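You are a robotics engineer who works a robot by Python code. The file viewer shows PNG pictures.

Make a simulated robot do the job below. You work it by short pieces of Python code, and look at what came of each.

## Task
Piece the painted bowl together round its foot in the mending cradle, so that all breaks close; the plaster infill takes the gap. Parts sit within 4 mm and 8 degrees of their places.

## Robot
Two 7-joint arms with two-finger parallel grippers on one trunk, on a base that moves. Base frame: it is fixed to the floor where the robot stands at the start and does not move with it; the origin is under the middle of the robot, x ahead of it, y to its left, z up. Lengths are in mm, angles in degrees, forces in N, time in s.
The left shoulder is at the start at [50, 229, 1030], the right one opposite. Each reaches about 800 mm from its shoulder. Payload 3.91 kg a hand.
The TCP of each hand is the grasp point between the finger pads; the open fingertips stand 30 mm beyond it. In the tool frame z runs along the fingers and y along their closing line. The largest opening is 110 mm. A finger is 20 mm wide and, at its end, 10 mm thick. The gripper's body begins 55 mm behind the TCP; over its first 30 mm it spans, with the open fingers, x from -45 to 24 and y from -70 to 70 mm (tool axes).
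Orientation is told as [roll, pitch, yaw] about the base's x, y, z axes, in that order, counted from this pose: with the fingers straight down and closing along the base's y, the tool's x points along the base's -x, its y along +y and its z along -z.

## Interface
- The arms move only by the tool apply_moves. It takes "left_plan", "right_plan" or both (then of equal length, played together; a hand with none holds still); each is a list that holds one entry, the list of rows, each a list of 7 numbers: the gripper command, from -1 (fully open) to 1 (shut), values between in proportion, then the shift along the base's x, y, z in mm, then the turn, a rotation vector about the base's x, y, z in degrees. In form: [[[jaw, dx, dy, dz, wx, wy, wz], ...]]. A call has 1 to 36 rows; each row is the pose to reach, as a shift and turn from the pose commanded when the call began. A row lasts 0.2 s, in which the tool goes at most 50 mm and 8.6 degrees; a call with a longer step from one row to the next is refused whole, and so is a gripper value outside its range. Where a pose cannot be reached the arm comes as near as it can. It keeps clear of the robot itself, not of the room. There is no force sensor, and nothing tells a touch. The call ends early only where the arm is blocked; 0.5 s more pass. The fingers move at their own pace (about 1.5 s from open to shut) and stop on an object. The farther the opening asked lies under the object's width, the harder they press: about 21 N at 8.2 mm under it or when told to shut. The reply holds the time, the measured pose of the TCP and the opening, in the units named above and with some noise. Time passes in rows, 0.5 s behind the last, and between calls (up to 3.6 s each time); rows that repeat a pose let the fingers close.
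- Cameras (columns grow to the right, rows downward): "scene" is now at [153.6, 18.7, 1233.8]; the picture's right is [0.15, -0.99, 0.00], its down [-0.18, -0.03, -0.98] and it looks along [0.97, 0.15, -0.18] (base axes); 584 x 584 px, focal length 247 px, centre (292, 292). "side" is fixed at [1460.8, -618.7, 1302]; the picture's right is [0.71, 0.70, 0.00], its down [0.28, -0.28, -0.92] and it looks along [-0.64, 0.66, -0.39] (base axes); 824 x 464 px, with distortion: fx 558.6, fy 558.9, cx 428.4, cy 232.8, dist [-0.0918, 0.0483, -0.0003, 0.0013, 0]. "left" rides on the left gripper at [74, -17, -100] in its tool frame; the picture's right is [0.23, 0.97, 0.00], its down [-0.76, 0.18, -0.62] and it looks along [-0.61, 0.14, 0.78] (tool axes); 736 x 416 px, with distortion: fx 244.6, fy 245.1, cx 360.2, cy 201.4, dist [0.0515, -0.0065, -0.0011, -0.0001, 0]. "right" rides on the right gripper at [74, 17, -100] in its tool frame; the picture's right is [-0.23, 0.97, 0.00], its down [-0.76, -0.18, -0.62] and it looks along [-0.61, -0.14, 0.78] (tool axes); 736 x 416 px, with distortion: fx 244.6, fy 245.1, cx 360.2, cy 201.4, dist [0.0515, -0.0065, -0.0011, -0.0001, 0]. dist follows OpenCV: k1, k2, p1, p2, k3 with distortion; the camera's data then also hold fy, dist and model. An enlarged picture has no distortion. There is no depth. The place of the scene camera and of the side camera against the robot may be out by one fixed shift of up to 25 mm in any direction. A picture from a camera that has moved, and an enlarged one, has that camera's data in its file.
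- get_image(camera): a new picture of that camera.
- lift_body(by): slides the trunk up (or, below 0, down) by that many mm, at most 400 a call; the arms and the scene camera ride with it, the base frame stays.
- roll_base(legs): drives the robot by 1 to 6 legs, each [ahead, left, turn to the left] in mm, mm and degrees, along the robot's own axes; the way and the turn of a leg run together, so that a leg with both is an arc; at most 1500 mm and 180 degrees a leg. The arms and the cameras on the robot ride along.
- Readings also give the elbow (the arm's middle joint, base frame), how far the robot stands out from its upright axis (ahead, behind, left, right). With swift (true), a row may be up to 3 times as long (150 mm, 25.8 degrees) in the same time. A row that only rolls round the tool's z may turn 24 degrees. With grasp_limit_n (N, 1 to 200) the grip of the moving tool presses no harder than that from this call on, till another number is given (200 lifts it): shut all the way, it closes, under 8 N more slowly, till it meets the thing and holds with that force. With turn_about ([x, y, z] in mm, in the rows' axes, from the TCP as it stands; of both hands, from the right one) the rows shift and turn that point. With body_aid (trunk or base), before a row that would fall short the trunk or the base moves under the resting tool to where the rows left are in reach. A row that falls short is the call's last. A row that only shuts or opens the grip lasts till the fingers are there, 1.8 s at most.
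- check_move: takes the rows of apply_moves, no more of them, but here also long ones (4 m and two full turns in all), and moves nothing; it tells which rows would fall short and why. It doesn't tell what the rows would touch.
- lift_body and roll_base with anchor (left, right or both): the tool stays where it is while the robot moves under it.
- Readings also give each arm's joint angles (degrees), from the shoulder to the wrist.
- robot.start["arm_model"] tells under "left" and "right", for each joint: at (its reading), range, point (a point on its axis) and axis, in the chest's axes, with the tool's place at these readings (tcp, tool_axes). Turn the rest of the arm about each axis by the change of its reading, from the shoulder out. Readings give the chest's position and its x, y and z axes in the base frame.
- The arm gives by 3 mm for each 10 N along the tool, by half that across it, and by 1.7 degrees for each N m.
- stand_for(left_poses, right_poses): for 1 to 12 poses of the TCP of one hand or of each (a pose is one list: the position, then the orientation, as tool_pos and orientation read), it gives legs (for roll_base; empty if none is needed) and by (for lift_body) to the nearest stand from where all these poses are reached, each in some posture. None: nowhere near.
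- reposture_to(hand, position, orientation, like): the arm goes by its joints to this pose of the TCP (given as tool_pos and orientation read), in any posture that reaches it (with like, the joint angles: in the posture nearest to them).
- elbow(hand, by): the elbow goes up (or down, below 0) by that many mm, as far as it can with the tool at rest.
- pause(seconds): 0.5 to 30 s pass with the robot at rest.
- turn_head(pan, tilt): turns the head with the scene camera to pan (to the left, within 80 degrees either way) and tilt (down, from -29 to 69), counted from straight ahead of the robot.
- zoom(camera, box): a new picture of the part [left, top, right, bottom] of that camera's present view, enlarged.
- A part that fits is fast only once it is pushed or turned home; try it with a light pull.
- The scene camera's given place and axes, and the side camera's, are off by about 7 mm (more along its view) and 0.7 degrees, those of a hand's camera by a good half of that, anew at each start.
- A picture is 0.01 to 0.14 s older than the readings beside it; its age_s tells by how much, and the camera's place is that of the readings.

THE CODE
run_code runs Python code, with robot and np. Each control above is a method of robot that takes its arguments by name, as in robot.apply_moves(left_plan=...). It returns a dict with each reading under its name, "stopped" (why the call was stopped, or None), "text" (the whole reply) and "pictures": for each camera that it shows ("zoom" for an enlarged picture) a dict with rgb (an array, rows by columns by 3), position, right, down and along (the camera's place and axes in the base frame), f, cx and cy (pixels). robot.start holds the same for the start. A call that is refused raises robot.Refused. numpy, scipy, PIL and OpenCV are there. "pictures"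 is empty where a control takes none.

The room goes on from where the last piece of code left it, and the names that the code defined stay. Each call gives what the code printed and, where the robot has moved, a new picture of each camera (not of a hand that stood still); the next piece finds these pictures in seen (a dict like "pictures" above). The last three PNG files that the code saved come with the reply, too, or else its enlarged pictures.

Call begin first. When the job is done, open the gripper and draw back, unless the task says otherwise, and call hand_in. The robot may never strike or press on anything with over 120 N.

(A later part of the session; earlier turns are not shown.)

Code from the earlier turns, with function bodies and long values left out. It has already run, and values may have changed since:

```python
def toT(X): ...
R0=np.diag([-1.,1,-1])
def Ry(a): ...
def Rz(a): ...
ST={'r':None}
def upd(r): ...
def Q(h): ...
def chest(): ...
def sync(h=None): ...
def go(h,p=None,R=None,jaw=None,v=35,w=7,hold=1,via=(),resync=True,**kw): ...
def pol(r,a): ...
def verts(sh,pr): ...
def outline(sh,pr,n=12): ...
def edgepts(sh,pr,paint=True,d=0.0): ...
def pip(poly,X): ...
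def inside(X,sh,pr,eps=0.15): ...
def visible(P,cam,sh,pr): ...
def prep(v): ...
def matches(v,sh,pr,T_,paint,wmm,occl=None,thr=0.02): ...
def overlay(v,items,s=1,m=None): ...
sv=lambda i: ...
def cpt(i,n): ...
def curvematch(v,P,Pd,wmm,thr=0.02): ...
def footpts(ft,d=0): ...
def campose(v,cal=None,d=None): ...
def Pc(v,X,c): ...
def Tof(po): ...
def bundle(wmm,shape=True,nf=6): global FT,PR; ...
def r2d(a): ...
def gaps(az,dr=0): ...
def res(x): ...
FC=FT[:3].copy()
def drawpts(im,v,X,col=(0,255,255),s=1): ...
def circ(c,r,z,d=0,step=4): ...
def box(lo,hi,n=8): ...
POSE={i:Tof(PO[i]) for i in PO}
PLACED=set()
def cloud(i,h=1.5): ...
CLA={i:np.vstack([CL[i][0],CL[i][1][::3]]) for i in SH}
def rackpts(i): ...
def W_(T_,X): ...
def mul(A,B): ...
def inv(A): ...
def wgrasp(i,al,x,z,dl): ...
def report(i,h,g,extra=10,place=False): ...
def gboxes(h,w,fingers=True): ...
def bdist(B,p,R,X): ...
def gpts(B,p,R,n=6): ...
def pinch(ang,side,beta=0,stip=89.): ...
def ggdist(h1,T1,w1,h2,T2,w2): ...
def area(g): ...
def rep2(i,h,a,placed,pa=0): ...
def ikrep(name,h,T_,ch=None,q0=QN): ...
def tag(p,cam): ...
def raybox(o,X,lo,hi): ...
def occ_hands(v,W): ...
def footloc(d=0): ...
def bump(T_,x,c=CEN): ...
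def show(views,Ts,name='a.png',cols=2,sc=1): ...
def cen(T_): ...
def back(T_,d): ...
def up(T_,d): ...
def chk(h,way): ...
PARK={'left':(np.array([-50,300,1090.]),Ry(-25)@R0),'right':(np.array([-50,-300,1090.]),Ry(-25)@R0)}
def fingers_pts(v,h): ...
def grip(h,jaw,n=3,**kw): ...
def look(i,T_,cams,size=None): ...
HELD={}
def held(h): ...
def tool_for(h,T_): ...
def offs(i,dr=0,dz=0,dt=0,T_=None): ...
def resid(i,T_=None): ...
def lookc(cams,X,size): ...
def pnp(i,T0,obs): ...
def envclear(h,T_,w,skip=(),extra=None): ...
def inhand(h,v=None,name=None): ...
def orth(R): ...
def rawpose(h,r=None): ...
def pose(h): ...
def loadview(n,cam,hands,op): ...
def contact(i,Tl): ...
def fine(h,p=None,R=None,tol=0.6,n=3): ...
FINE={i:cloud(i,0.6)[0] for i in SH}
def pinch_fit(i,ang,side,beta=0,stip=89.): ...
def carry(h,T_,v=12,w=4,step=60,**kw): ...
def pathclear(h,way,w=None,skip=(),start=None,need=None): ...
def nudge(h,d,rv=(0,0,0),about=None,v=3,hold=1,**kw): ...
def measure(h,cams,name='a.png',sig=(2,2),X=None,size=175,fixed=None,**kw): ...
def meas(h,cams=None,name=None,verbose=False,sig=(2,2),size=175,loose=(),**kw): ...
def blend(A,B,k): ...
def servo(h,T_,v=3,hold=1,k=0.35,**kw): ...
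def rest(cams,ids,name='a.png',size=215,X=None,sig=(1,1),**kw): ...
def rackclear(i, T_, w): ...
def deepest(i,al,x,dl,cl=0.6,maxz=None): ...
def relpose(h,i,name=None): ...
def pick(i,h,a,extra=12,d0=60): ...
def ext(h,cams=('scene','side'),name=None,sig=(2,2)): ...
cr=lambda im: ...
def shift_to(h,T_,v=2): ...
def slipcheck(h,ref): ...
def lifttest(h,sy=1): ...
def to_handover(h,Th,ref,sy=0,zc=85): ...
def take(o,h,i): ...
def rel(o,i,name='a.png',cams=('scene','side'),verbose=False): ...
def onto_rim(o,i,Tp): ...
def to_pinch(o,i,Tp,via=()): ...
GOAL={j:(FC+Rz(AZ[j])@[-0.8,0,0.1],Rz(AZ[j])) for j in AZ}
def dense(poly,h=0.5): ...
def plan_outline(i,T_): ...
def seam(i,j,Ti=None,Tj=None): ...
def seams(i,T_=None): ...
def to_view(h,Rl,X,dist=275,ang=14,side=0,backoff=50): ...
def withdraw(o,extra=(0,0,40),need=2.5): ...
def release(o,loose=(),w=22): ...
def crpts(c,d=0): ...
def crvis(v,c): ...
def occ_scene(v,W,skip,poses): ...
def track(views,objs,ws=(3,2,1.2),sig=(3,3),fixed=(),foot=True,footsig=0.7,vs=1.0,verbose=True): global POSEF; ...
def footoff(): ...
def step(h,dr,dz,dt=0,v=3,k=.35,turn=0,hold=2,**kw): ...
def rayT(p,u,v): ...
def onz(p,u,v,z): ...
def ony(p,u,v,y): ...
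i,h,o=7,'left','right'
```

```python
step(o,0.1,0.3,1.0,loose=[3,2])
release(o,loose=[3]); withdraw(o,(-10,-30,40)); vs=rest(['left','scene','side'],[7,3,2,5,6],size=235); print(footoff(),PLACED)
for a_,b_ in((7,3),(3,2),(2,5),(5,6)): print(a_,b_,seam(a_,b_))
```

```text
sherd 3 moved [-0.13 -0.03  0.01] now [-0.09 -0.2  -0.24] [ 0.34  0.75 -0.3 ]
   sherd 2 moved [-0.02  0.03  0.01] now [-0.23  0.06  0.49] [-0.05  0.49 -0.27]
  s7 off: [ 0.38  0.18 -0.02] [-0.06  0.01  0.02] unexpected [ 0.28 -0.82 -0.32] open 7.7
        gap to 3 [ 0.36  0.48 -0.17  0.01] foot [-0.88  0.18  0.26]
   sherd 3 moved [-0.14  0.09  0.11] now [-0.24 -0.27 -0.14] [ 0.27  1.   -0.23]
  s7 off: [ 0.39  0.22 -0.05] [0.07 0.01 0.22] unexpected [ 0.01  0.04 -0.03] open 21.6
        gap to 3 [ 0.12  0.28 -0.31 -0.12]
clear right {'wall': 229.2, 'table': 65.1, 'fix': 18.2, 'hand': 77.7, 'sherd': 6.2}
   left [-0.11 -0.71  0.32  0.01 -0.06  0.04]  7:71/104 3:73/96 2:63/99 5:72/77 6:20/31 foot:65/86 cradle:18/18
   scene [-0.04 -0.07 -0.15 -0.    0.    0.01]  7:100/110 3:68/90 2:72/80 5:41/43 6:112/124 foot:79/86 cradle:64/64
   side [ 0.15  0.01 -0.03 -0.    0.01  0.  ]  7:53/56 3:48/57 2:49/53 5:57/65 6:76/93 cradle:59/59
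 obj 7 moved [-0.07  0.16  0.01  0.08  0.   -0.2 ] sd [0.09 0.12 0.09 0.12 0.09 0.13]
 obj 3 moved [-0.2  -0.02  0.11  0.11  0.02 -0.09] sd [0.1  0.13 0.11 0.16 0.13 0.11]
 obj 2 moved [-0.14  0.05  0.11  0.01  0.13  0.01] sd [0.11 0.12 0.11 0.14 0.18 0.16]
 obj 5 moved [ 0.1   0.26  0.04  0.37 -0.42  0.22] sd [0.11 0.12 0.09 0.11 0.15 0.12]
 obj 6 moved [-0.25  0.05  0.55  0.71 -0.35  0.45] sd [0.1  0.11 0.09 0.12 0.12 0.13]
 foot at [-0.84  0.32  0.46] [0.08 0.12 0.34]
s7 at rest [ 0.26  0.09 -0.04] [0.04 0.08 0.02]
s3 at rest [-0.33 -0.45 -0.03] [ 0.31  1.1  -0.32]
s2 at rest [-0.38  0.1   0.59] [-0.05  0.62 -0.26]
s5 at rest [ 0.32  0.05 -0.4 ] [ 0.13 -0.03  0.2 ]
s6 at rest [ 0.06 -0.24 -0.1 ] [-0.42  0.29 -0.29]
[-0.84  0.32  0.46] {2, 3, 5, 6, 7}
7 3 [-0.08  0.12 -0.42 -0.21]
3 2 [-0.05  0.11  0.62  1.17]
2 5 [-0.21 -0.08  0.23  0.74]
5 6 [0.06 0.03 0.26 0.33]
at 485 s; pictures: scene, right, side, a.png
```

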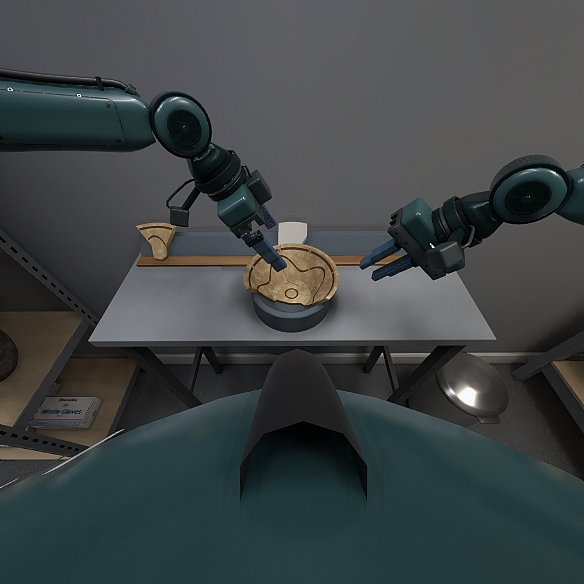

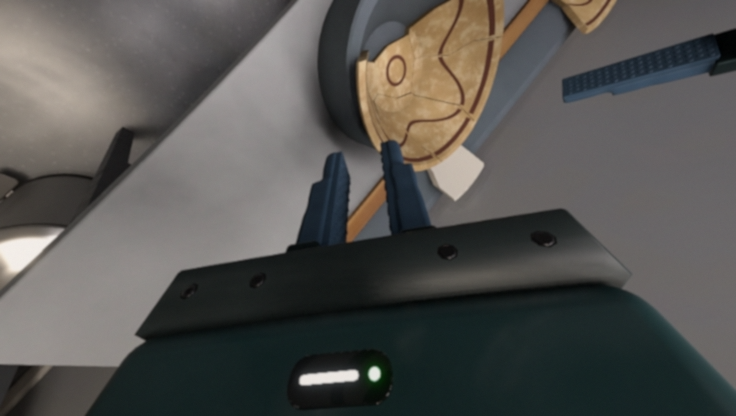

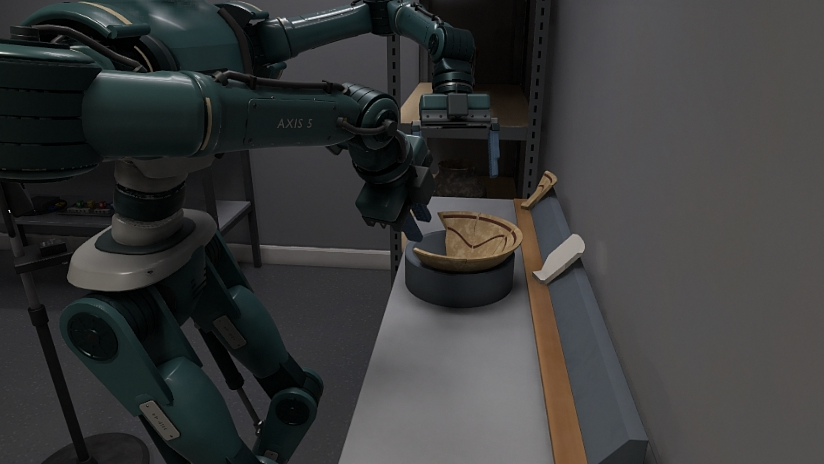

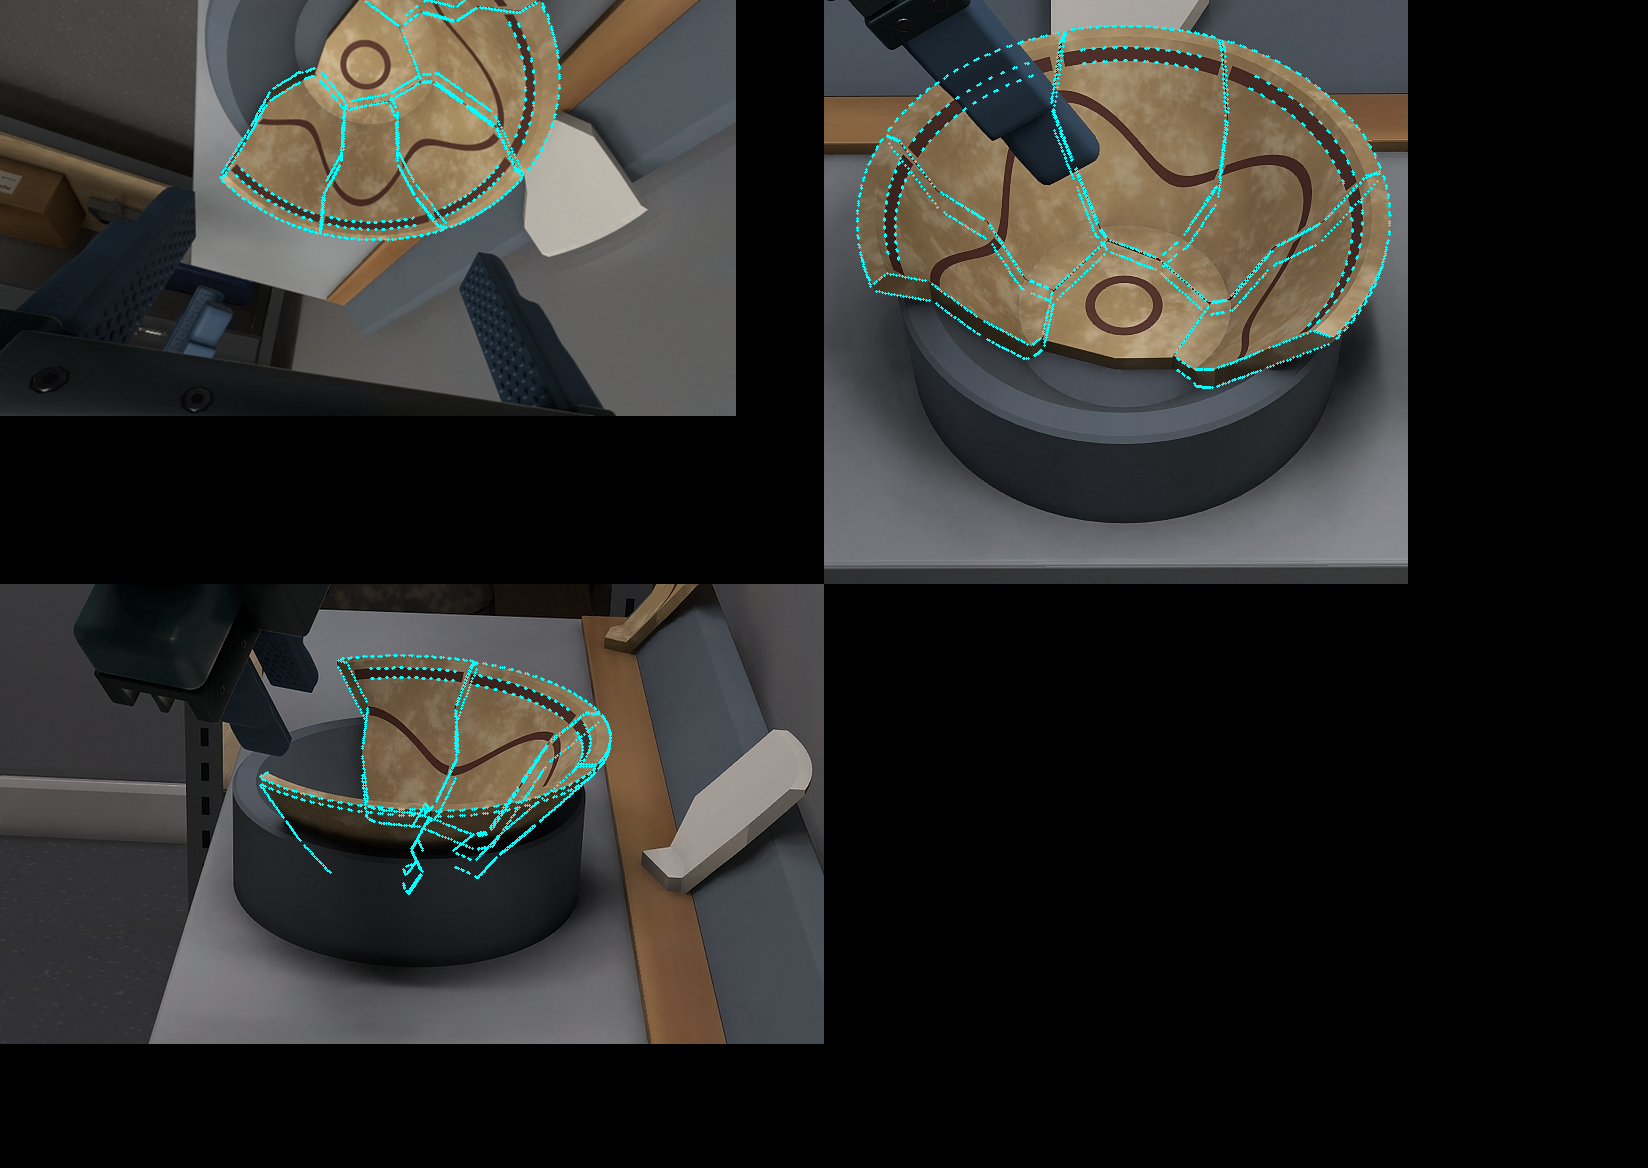

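```python
Pr=(PARK['right'][0]+[-30,0,0],PARK['right'][1]);pathclear('right',[Pr],need=10); go('right',*Pr,v=25)
i,h,o=1,'left','right'
for al,x,dl in((48,52.5,.6),(50,53,.6),(48,54,.6),(48,51,.6)):
    a=deepest(1,al,x,dl,0.3);rep2(1,h,a,PLACED,8)
a=deepest(1,48,52.5,.6,0.3);g=wgrasp(1,*a);Tg=mul(POSE[1],g['T'])
a4=deepest(4,40,80,-2,0.5);rep2(4,'right',a4,PLACED|{1});g4=wgrasp(4,*a4);Tg4=mul(POSE[4],g4['T'])
c=chest();Tp=pinch_fit(1,8,-1,0);Tp4=pinch_fit(4,0,1,0)
for x in(-483,-540,-570):
    ch=(np.array([x,3,c[0][2]]),c[1]);print(x)
    ikrep('pick1',h,Tg,ch,q0=Q(h));ikrep('place1',o,mul(GOAL[1],Tp),ch,q0=Q(o));ikrep('place1 up',o,mul(offs(1,10,80),Tp),ch,q0=Q(o));ikrep('leave1',o,back(mul(GOAL[1],Tp),50),ch,q0=Q(o))
    ikrep('pick4','right',Tg4,ch,q0=Q(o));ikrep('place4','left',mul(GOAL[4],Tp4),ch,q0=Q(h));ikrep('leave4','left',back(mul(GOAL[4],Tp4),50),ch,q0=Q(h))
```

```text
clear right {'wall': 251.2, 'table': 140.0, 'fix': 117.5, 'hand': 134.1, 'sherd': 85.3}
1 (48, 52.5, 2.0, 0.6) {'w': 39.6, 'self': 5.0, 'rack': 0.7, 'cradle': 197.0, 'wall': 68.0, 'nb': 184.1, 'cA': 'x -10..-0 z 22..29', 'cB': 'x -10..-0 z 21..29', 'bowl': 184.2, 'hand': 42.3}
1 (50, 53, 2.1, 0.6) {'w': 39.7, 'self': 4.7, 'rack': 0.7, 'cradle': 196.0, 'wall': 68.0, 'nb': 183.8, 'cA': 'x -10..-1 z 22..29', 'cB': 'x -10..0 z 21..29', 'bowl': 184.0, 'hand': 43.0}
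1 (48, 54, 4.0, 0.6) {'w': 40.4, 'self': 4.0, 'rack': 0.6, 'cradle': 197.0, 'wall': 67.0, 'nb': 184.1, 'cA': 'x -10..-1 z 22..29', 'cB': 'x -10..-8 z 27..28', 'bowl': 184.3, 'hand': 40.0}
1 (48, 51, 0.1, 0.6) {'w': 39.3, 'self': 5.0, 'rack': 0.7, 'cradle': 196.0, 'wall': 70.0, 'nb': 183.9, 'cA': 'x -10..-1 z 22..29', 'cB': 'x -10..0 z 21..29', 'bowl': 184.1, 'hand': 44.6}
4 (40, 80, 36.7, -2) {'w': 75.1, 'self': 5.0, 'rack': 0.5, 'cradle': 46.0, 'wall': 42.0, 'nb': 13.7, 'cA': 'x -10..10 z 16..26', 'cB': 'x -10..10 z 14..25', 'bowl': 14.0, 'hand': 30.6}
pinch turn [-0.15 -0.01] width 7.67
pinch turn [ 0.16 -0.04] width 7.66
-483
pick1          l [ 62.  57. -83.  85.  35. -35.  56.] err 0.0 marg 59 elbow [-265.  480. 1111.] wrist [  -9.  355. 1015.]
place1         r [ 28.  21. -53. 130.  13. -97. 131.] err 0.0 marg 14 elbow [-287. -321.  940.] wrist [-202.  -77. 1094.]
place1 up      r [  52.   25.  -61.  136.   34. -105.  149.] err 0.0 marg 8 elbow [-201. -342. 1028.] wrist [-212.  -79. 1174.]
leave1         r [  35.   24.  -56.  138.   20. -105.  139.] err 0.0 marg 6 elbow [-259. -336.  965.] wrist [-231.  -88. 1133.]
pick4          r [ 73.   5. -87.  64.  37. -66.  70.] err 0.0 marg 28 elbow [-137. -238. 1108.] wrist [  37.    5. 1070.]
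place4         l [ 46.  42. -66. 130.  38. -73. 129.] err 0.0 marg 14 elbow [-252.  427. 1036.] wrist [-169.  143. 1094.]
leave4         l [ 55.  49. -68. 138.  44. -74. 134.] err 0.0 marg 6 elbow [-249.  453. 1077.] wrist [-193.  163. 1133.]
-540
pick1          l [ 65.  47. -82.  68.  46. -32.  44.] err 0.0 marg 65 elbow [-282.  444. 1104.] wrist [  -9.  355. 1015.]
place1         r [ 37.  22. -55. 120.  21. -90. 132.] err 0.0 marg 24 elbow [-306. -331.  970.] wrist [-202.  -77. 1094.]
place1 up      r [ 57.  27. -62. 125.  38. -96. 145.] err 0.0 marg 19 elbow [-247. -352. 1051.] wrist [-212.  -79. 1174.]
leave1         r [ 43.  26. -57. 128.  27. -96. 139.] err 0.0 marg 16 elbow [-288. -350.  998.] wrist [-231.  -88. 1133.]
pick4          r [ 74.  -5. -84.  38.  42. -56.  57.] err 0.0 marg 18 elbow [-194. -181. 1116.] wrist [  37.    5. 1070.]
place4         l [ 55.  41. -70. 118.  44. -66. 125.] err 0.0 marg 26 elbow [-282.  420. 1062.] wrist [-169.  143. 1094.]
leave4         l [ 63.  48. -73. 126.  50. -67. 129.] err 0.0 marg 18 elbow [-286.  446. 1100.] wrist [-193.  163. 1133.]
-570
pick1          l [ 66.  41. -82.  57.  53. -30.  35.] err 0.0 marg 55 elbow [-290.  419. 1101.] wrist [  -9.  355. 1015.]
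place1         r [ 42.  23. -56. 114.  24. -86. 132.] err 0.0 marg 29 elbow [-319. -332.  986.] wrist [-202.  -77. 1094.]
place1 up      r [ 60.  27. -63. 119.  40. -91. 143.] err 0.0 marg 24 elbow [-271. -352. 1063.] wrist [-212.  -79. 1174.]
leave1         r [ 47.  27. -58. 123.  30. -92. 138.] err 0.0 marg 21 elbow [-306. -353. 1012.] wrist [-231.  -88. 1133.]
pick4          r [ 77. -21. -91.   4.  64. -42.  35.] err 28.9 marg 2 elbow [-246.  -98. 1131.] wrist [  27.    9. 1066.]
place4         l [ 60.  40. -73. 112.  48. -62. 123.] err 0.0 marg 32 elbow [-299.  414. 1075.] wrist [-169.  143. 1094.]
leave4         l [ 67.  46. -76. 120.  53. -64. 126.] err 0.0 marg 24 elbow [-306.  440. 1111.] wrist [-193.  163. 1133.]
at 487 s; pictures: scene, right, side
```

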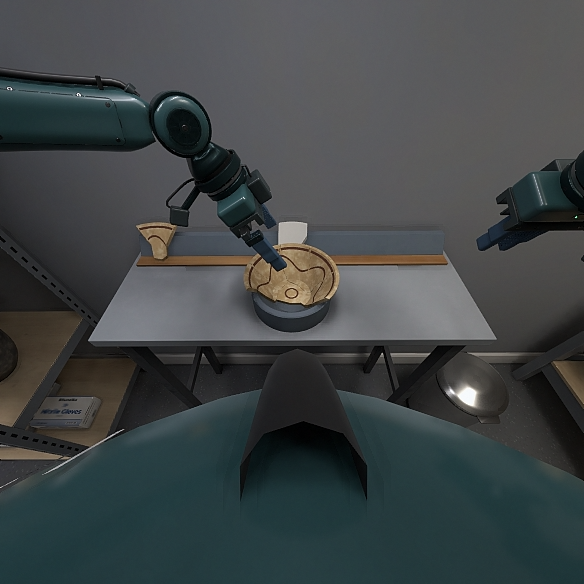

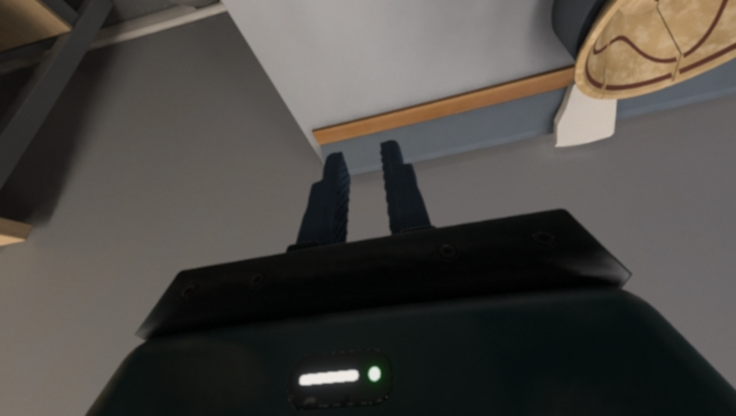

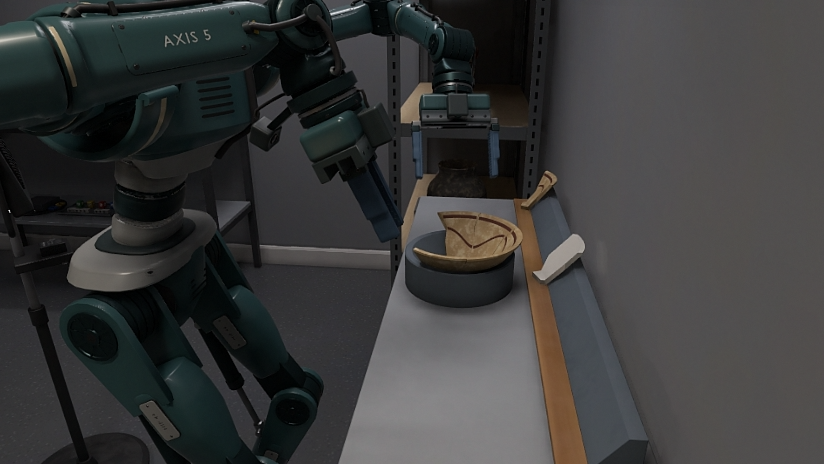

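```python
Pl=(PARK['left'][0]+[-10,0,0],PARK['left'][1]);pathclear('left',[Pl],need=10); go('left',*Pl,v=25)
r=upd(robot.roll_base(legs=[[-57,0,0.7]]));sync();print(chest()[0],r['robot x, y, heading'])
Tm=(np.array([10,345,1020.]),Ry(-40)@R0); chk(h,[Tm]); pathclear(h,[Tm],need=10); go(h,*Tm,v=25)
print(Q(h),'elbow',toT(ST['r']['left_elbow']).round())
vs=look(i,POSE[i],[h,'scene','side']);Ts=track(vs,{i:POSE[i]},sig=(2,1.5),foot=False,verbose=True);show(vs,Ts,'a.png');print('lowest',W_(POSE[i],CLA[i])[:,2].min(),W_(Ts[i],CLA[i])[:,2].min())
```

```text
clear left {'wall': 169.0, 'table': 170.7, 'fix': 115.1, 'hand': 269.2, 'sherd': 84.4}
[-541.44    4.57 1200.5 ] [501.7, -336.8, 40.2]
every row is in reach
clear left {'wall': 193.1, 'table': 141.6, 'fix': 163.9, 'hand': 463.3, 'sherd': 163.3}
[ 109.6   65.3 -120.9  106.5   61.5  -46.9   54.7] elbow [-354.  508. 1242.]
   left [-0.12  0.01 -0.43  0.01 -0.02 -0.  ]  1:141/142
   scene [-0.08  0.03 -0.04 -0.   -0.01 -0.  ]  1:112/114
   side [ 0.02  0.   -0.   -0.    0.    0.  ]  1:119/125
 obj 1 moved [-0.05  0.04 -0.44 -0.09  0.07 -0.01] sd [0.26 0.59 0.3  0.07 0.09 0.1 ]
lowest 857.5869052485737 857.2072763763937
at 493 s; pictures: scene, right, left, side, a.png
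```

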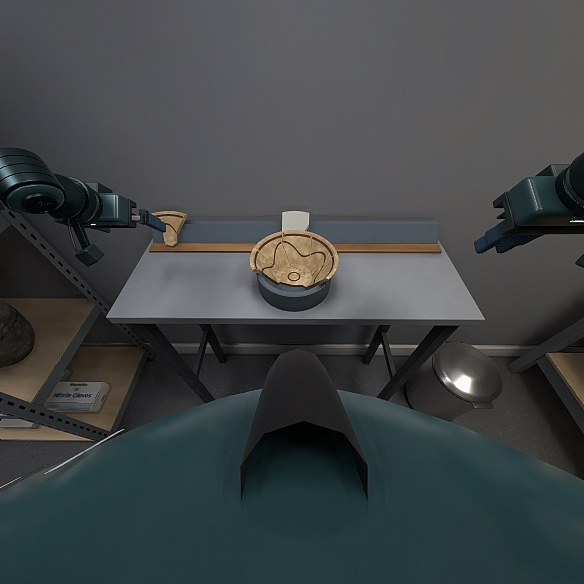

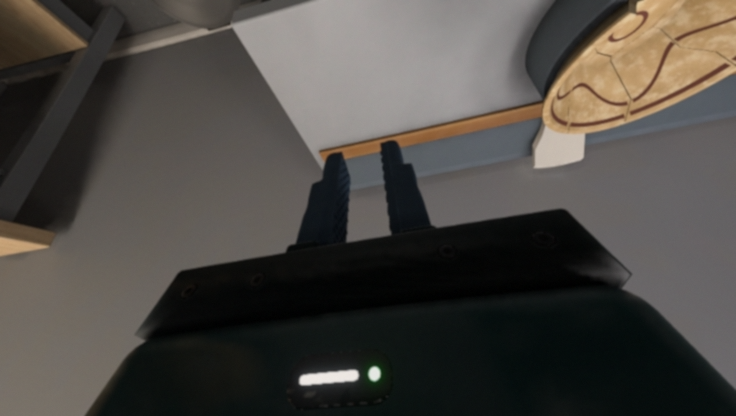

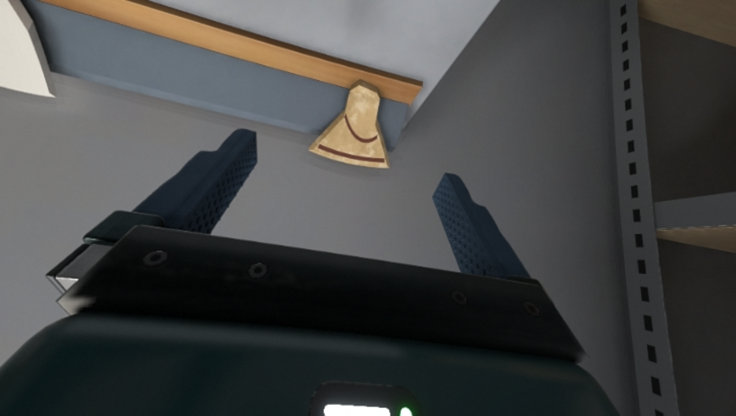

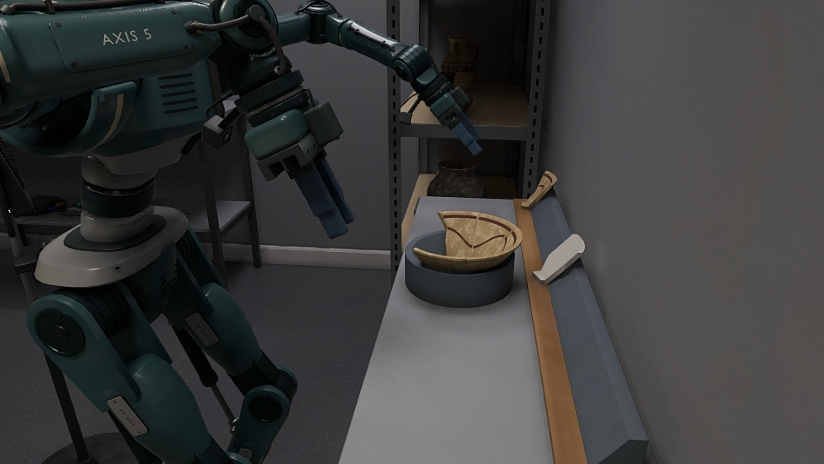

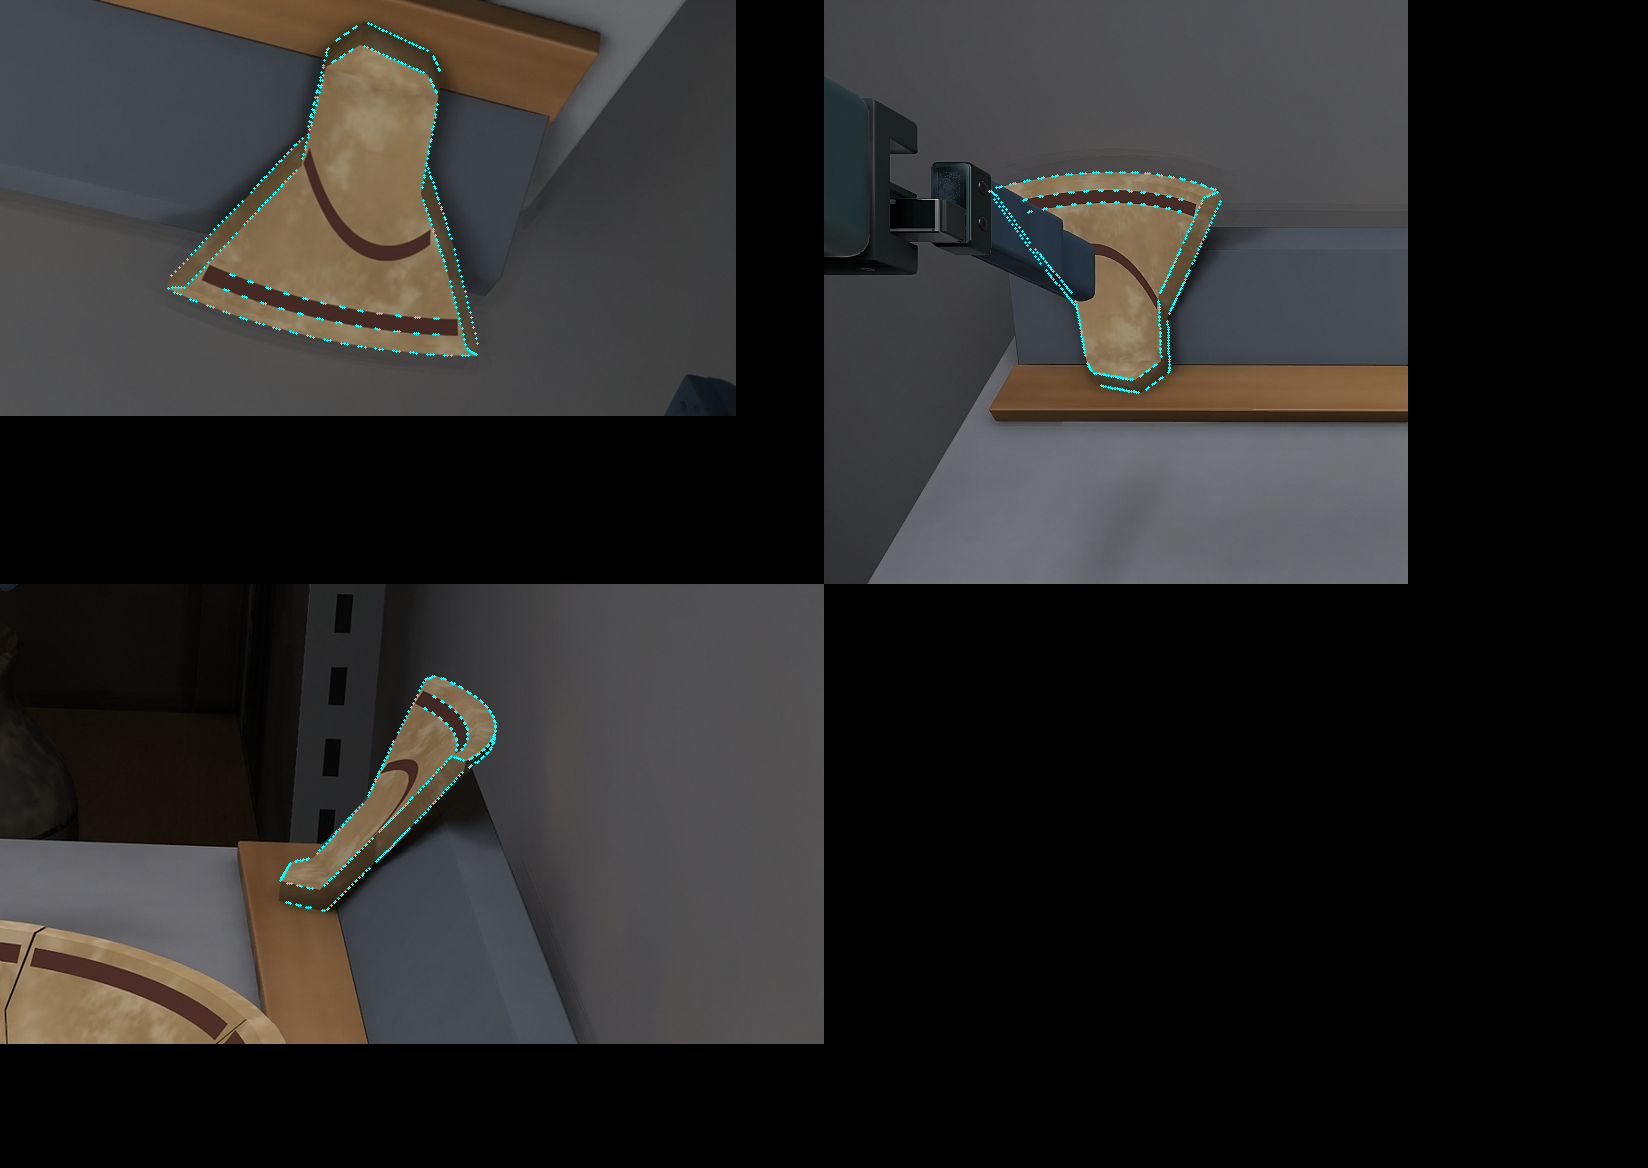

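```python
POSE[i]=Ts[i]
a=deepest(1,48,51.5,.6,0.2);rep2(1,h,a,PLACED,8)
pick(i,h,a); print(Q(h),'elbow',toT(ST['r']['left_elbow']).round())
vs=look(i,POSE[i],[h,'scene','side'],110)
```

```text
1 (48, 51.5, 0.8, 0.6) {'w': 39.5, 'self': 5.0, 'rack': 0.5, 'cradle': 196.0, 'wall': 70.0, 'nb': 184.1, 'cA': 'x -10..-1 z 22..29', 'cB': 'x -10..-0 z 21..29', 'bowl': 184.3, 'hand': 43.8}
clear left {'wall': 113.7, 'table': 49.5, 'fix': 43.6, 'hand': 513.4, 'sherd': 58.9}
clear left {'wall': 69.5, 'table': 9.3, 'fix': 1.1, 'hand': 547.6, 'sherd': 6.0}
before closing: y 19.8 -19.6 x -9.9..-5.8 z 25.8..29.3 | x -9.9..-4.6 z 25.2..28.8 tool err [-0.07 -0.12 -0.22]
opening 38.0 model 39.45972509500983
in hand: shift [ 0.24 -0.65 -0.02] turn [0.3  0.52 0.29] open 38.0 t 501.2
y 19.3 -20.3 x -9.9..-4.6 z 25.0..29.2 | x -9.8..-6.1 z 25.5..28.3
[  84.4   42.4 -119.6   66.4   46.4  -20.2   67.6] elbow [-254.  432. 1168.]
at 501 s; pictures: scene, left, side, 1785_zoom.png, 1787_zoom.png, 1789_zoom.png
```

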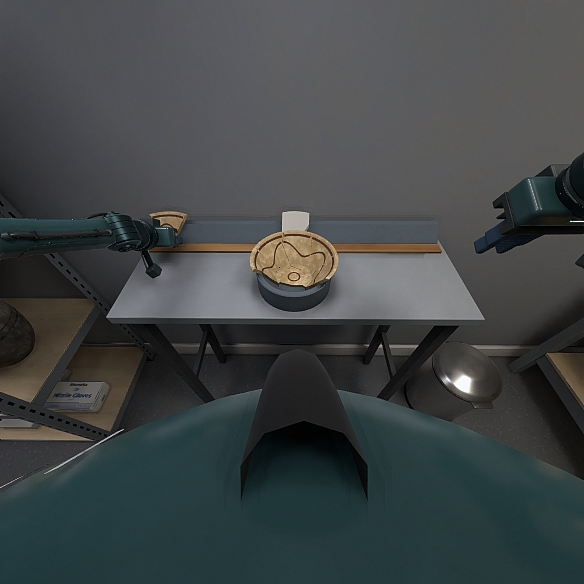

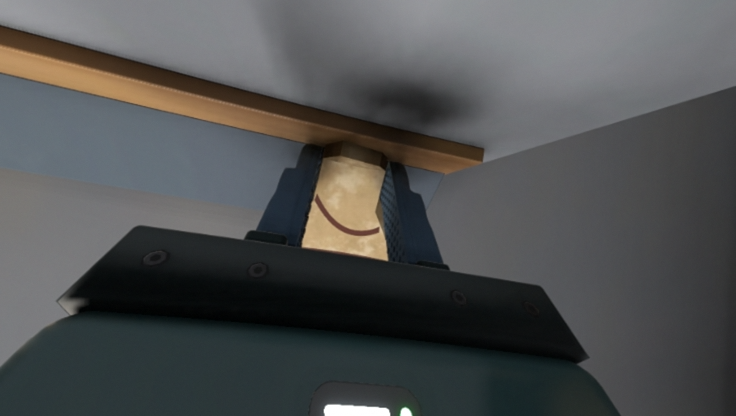

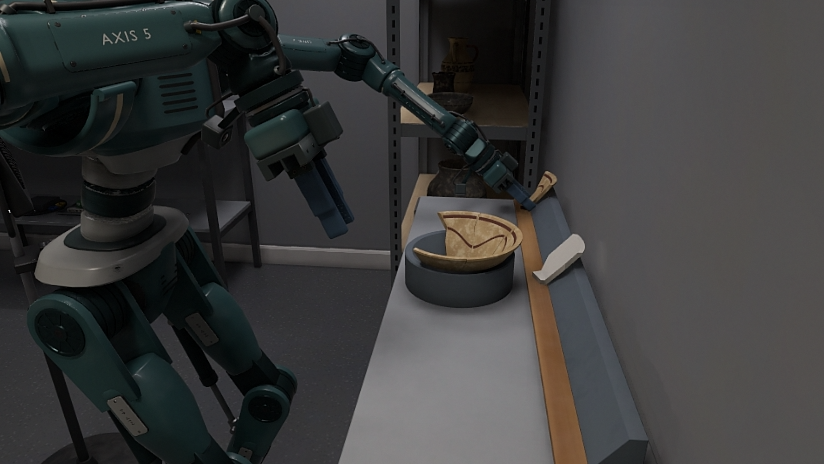

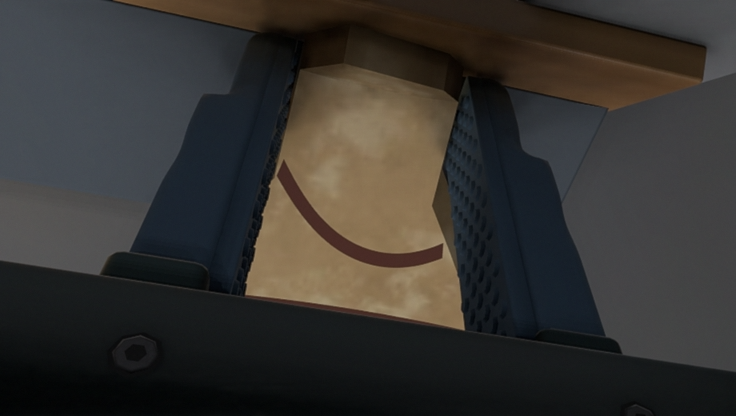

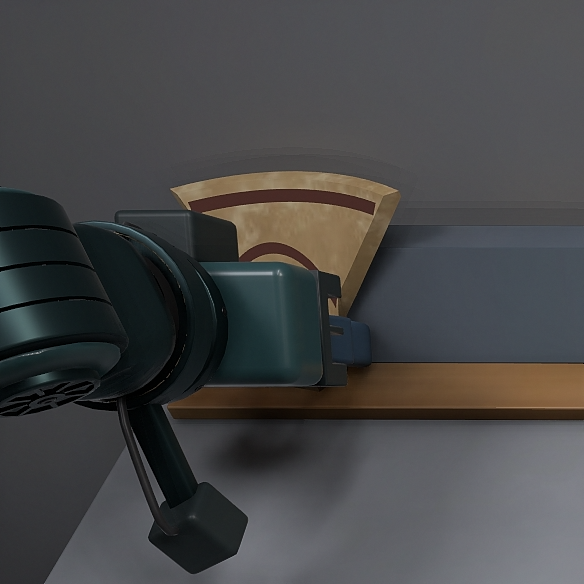

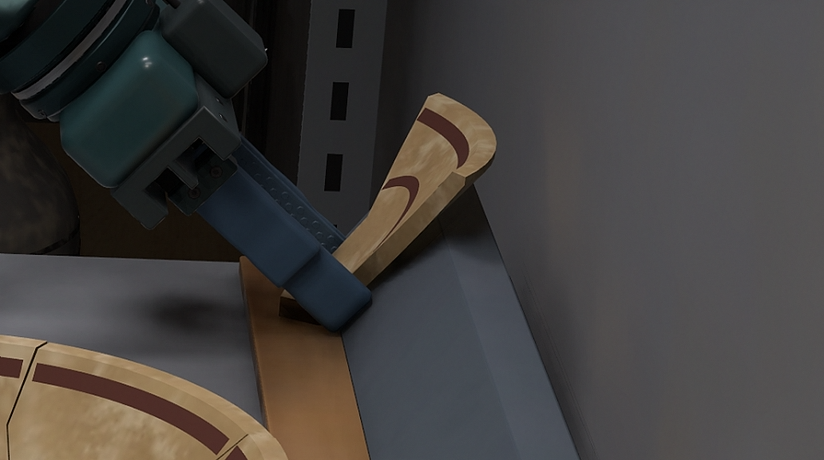

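```python
X=FINE[1]
print([(x0,round(np.ptp(X[np.abs(X[:,0]-x0)<0.6,1]),1)) for x0 in range(34,66,3)])
ref=lifttest(h,-1)
```

```text
[(34, np.float64(27.6)), (37, np.float64(31.2)), (40, np.float64(34.8)), (43, np.float64(36.6)), (46, np.float64(36.6)), (49, np.float64(37.8)), (52, np.float64(37.8)), (55, np.float64(38.4)), (58, np.float64(39.0)), (61, np.float64(45.0)), (64, np.float64(54.6))]
lifted (array([0.01, 0.01], dtype=float32), 1.0) 38.0
shaken (array([0.05, 0.  ], dtype=float32), 1.0) 38.0
shaken (array([0.05, 0.01], dtype=float32), 1.0) 38.0
shaken (array([ 0.07, -0.01], dtype=float32), 1.0) 38.0
in hand (all cameras): shift [-0.37  0.12  0.41] turn [ 0.02 -0.11 -0.32] open 38.0
y 19.2 -20.2 x -10.0..-5.9 z 25.5..29.6 | x -9.9..-4.7 z 25.3..28.9 lowest 858.1
at 506 s; pictures: scene, side, a.png
```

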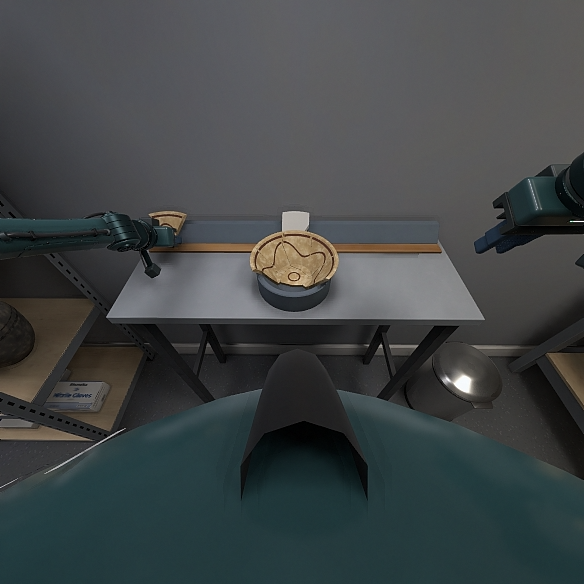

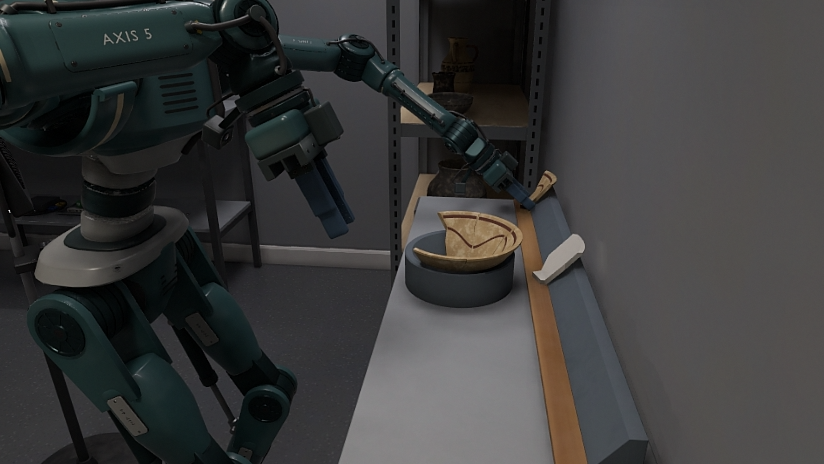

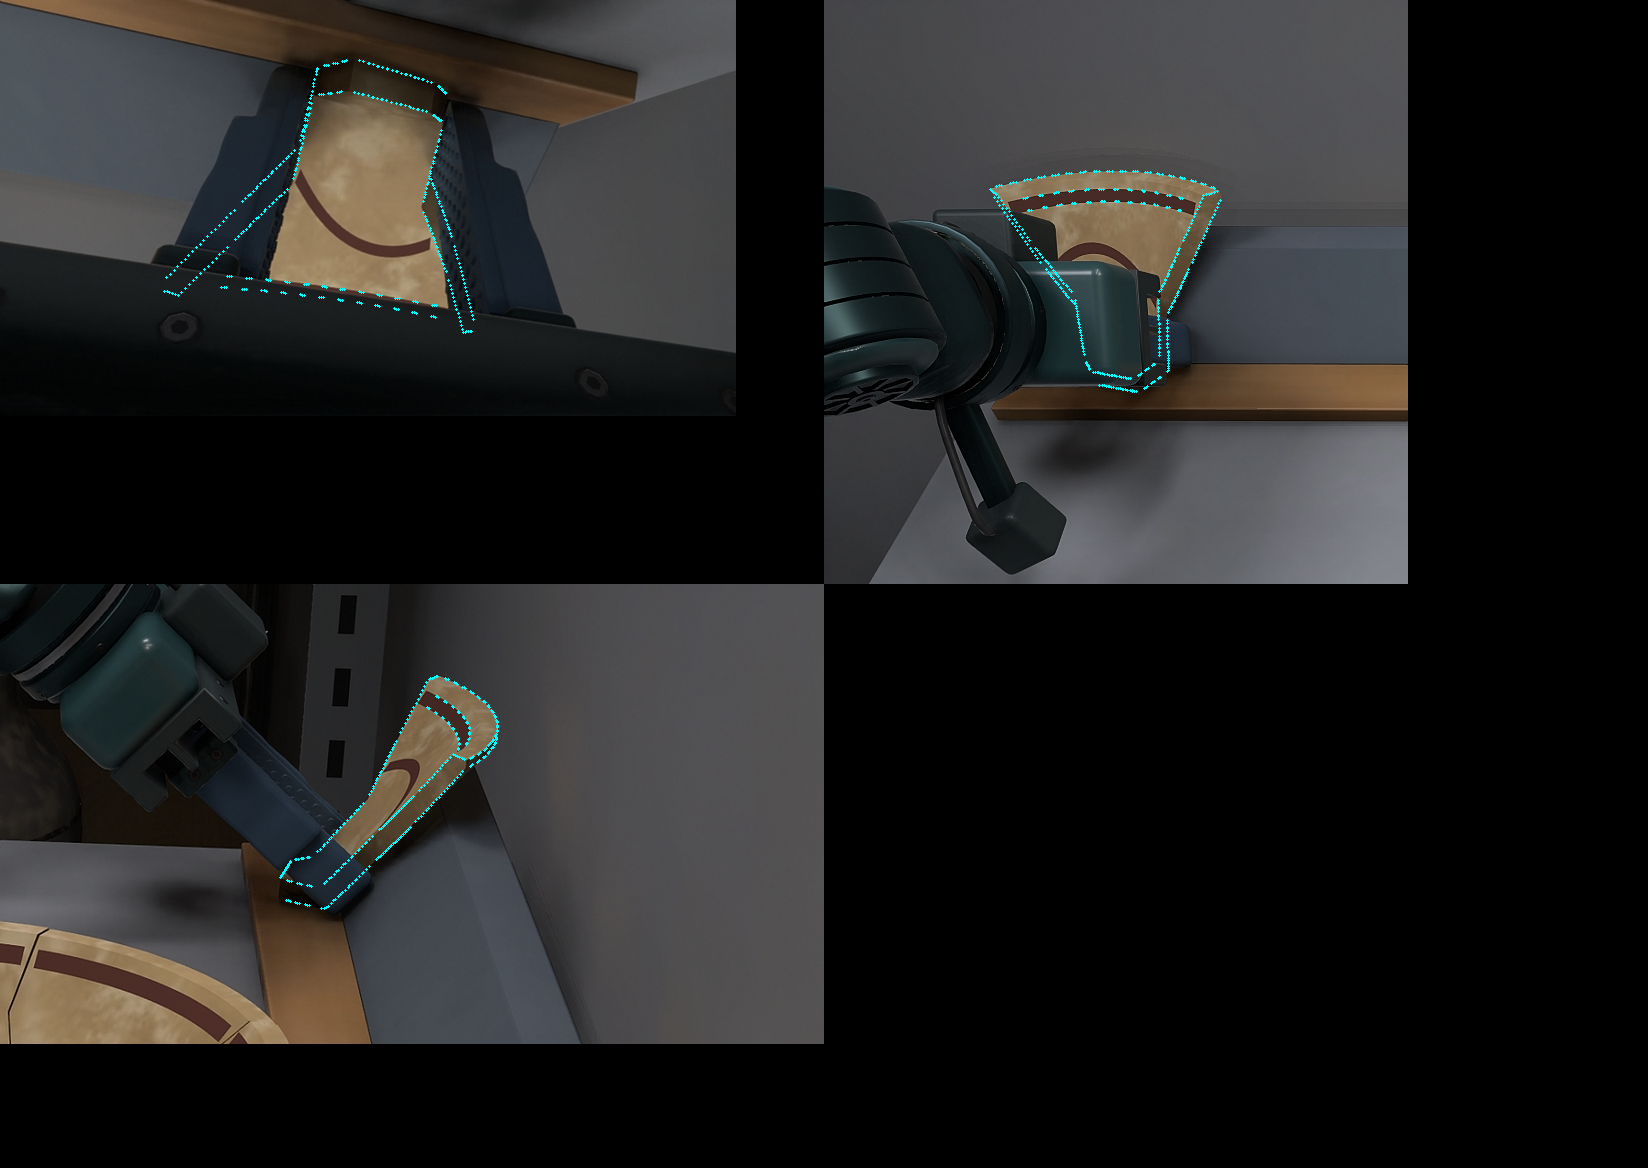

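```python
Tw=inv(HELD[h][1]); Tp=pinch_fit(i,8,-1,0)
print('hands',ggdist(h,Tw,38,o,Tp,28),ggdist(h,Tw,54,o,Tp,8))
for yaw,dx,dy,dz in((-90,-20,290,35),(-100,-10,290,35),(-110,0,280,35),(-90,-30,260,40),(-80,-45,270,40)):
    Th=(FC+[dx,dy,dz],Rz(yaw))
    print(yaw,dx,dy,cen(Th).round(),envclear(h,mul(Th,Tw),54,skip=[i]),envclear(o,mul(Th,Tp),28,skip=[i]))
    ikrep('give',h,mul(Th,Tw),q0=Q(h));ikrep('take',o,mul(Th,Tp),q0=Q(o));ikrep('take back',o,up(back(mul(Th,Tp),100),10),q0=Q(o))
```

```text
pinch turn [-0.15 -0.01] width 7.67
hands 42.87402010504416 44.053978283932935
-90 -20 290 [-20. 226. 938.] {'wall': 180.6, 'table': 52.1, 'cradle': 143.2, 'rack': 108.8, 's6': 134.0} {'wall': 169.0, 'table': 91.1, 'cradle': 73.6, 'rack': 138.8, 's6': 41.1}
give           l [ 75.  53. -94.  70. -41.  65.  87.] err 0.0 marg 50 elbow [-301.  471. 1149.] wrist [ -23.  409. 1055.]
take           r [ 75. -13. -73.  38.  96. -67.  35.] err 0.0 marg 10 elbow [-200. -136. 1134.] wrist [  11.   78. 1129.]
take back      r [ 83.  -0. -72.  53. 101. -74.  42.] err 0.0 marg 23 elbow [-182. -202. 1171.] wrist [  19.   17. 1218.]
-100 -10 290 [-22. 227. 938.] {'wall': 161.4, 'table': 52.1, 'cradle': 138.3, 'rack': 103.6, 's6': 129.1} {'wall': 198.3, 'table': 91.1, 'cradle': 73.5, 'rack': 145.2, 's6': 41.1}
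give           l [ 75.  47. -94.  59. -41.  76.  79.] err 0.0 marg 39 elbow [-277.  449. 1145.] wrist [   7.  407. 1055.]
take           r [ 74.  -7. -77.  52.  90. -60.  54.] err 0.0 marg 16 elbow [-194. -167. 1126.] wrist [ -17.   76. 1129.]
take back      r [ 83.   6. -75.  68.  95. -67.  61.] err 0.0 marg 29 elbow [-181. -234. 1169.] wrist [ -19.   15. 1218.]
-110 0 280 [-23. 220. 938.] {'wall': 134.0, 'table': 52.1, 'cradle': 124.6, 'rack': 97.9, 's6': 115.5} {'wall': 207.5, 'table': 91.1, 'cradle': 73.0, 'rack': 151.9, 's6': 41.3}
give           l [ 76.  40. -95.  49. -41.  86.  70.] err 0.0 marg 29 elbow [-250.  417. 1143.] wrist [  36.  393. 1055.]
take           r [ 75.  -2. -80.  64.  82. -55.  74.] err 0.0 marg 21 elbow [-191. -193. 1125.] wrist [ -45.   71. 1129.]
take back      r [ 84.  10. -79.  80.  89. -61.  80.] err 0.0 marg 33 elbow [-182. -260. 1176.] wrist [ -58.   11. 1218.]
-90 -30 260 [-30. 196. 943.] {'wall': 190.6, 'table': 57.1, 'cradle': 113.8, 'rack': 119.7, 's6': 103.5} {'wall': 179.0, 'table': 96.1, 'cradle': 72.2, 'rack': 149.5, 's6': 44.2}
give           l [ 76.  54. -95.  77. -43.  60.  92.] err 0.0 marg 52 elbow [-302.  473. 1153.] wrist [ -33.  379. 1060.]
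take           r [ 74.  -4. -74.  52.  95. -67.  41.] err 0.0 marg 19 elbow [-192. -183. 1126.] wrist [   1.   48. 1134.]
take back      r [ 82.   6. -72.  62. 102. -74.  45.] err 0.0 marg 29 elbow [-181. -239. 1169.] wrist [   9.  -13. 1223.]
-80 -45 270 [-33. 207. 943.] {'wall': 205.8, 'table': 57.1, 'cradle': 127.9, 'rack': 127.1, 's6': 117.5} {'wall': 148.1, 'table': 96.1, 'cradle': 78.0, 'rack': 147.0, 's6': 45.9}
give           l [ 76.  60. -96.  86. -45.  50. 100.] err 0.0 marg 51 elbow [-330.  494. 1160.] wrist [ -67.  386. 1060.]
take           r [ 76. -13. -72.  35.  99. -74.  23.] err 0.0 marg 10 elbow [-199. -136. 1139.] wrist [  23.   66. 1134.]
take back      r [ 84.  -3. -70.  44. 105. -82.  27.] err 0.0 marg 20 elbow [-182. -187. 1179.] wrist [  42.    8. 1223.]
at 506 s; pictures: none, as the robot has not moved
```

```python
Th=(FC+[-15,270,38],Rz(-100))
T0=held(h);T1=(T0[0]+[-14,-6,18],T0[1]);T2=(np.r_[T1[0][:2]+[-30,-10],FC[2]+20],T0[1]);T3=(FC+[-30,300,25],Rz(-50))
way=[tool_for(h,T_) for T_ in(T1,T2,T3,Th)];pathclear(h,way[:1]);pathclear(h,way[1:],start=way[0],need=8);chk(h,way)
for T_,v in zip(way,(4,8,8,8)):
    carry(h,T_,v=v,w=3.5);print(slipcheck(h,ref),Q(h))
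POSE[i]=held(h);ext(h,name='a.png');print(contact(i,HELD[h][1]))
```

```text
clear left {'wall': 78.0, 'table': 19.6, 'fix': 11.4, 'hand': 547.6, 'load-fix': 10.0, 'load-table': 18.3, 'load-hand': 636.8}
clear left {'wall': 95.0, 'table': 31.3, 'fix': 23.0, 'hand': 510.6, 'sherd': 109.6, 'load-fix': 21.7, 'load-table': 30.0, 'load-hand': 450.4, 'load-sherd': 78.6}
every row is in reach
(array([ 0.02, -0.07], dtype=float32), 1.0) [  87.4   46.6 -118.8   75.    43.5  -25.    69.6]
(array([ 0.02, -0.09], dtype=float32), 1.0) [  87.1   51.4 -116.1   84.6   37.   -30.4   73.8]
(array([0.21, 0.1 ], dtype=float32), 0.96) [ 109.    54.6 -147.9   93.8    6.5   14.7   81. ]
(array([ 0.14, -0.09], dtype=float32), 0.98) [  92.1   44.3 -124.1   65.1  -19.1   66.9   71.1]
in hand (all cameras): shift [ 0.45 -0.61 -0.34] turn [1.09 0.72 1.27] open 38.0
y 19.1 -20.4 x -9.9..-3.9 z 23.9..29.4 | x -9.9..-6.6 z 24.9..27.7
at 518 s; pictures: scene, left, side, a.png
```

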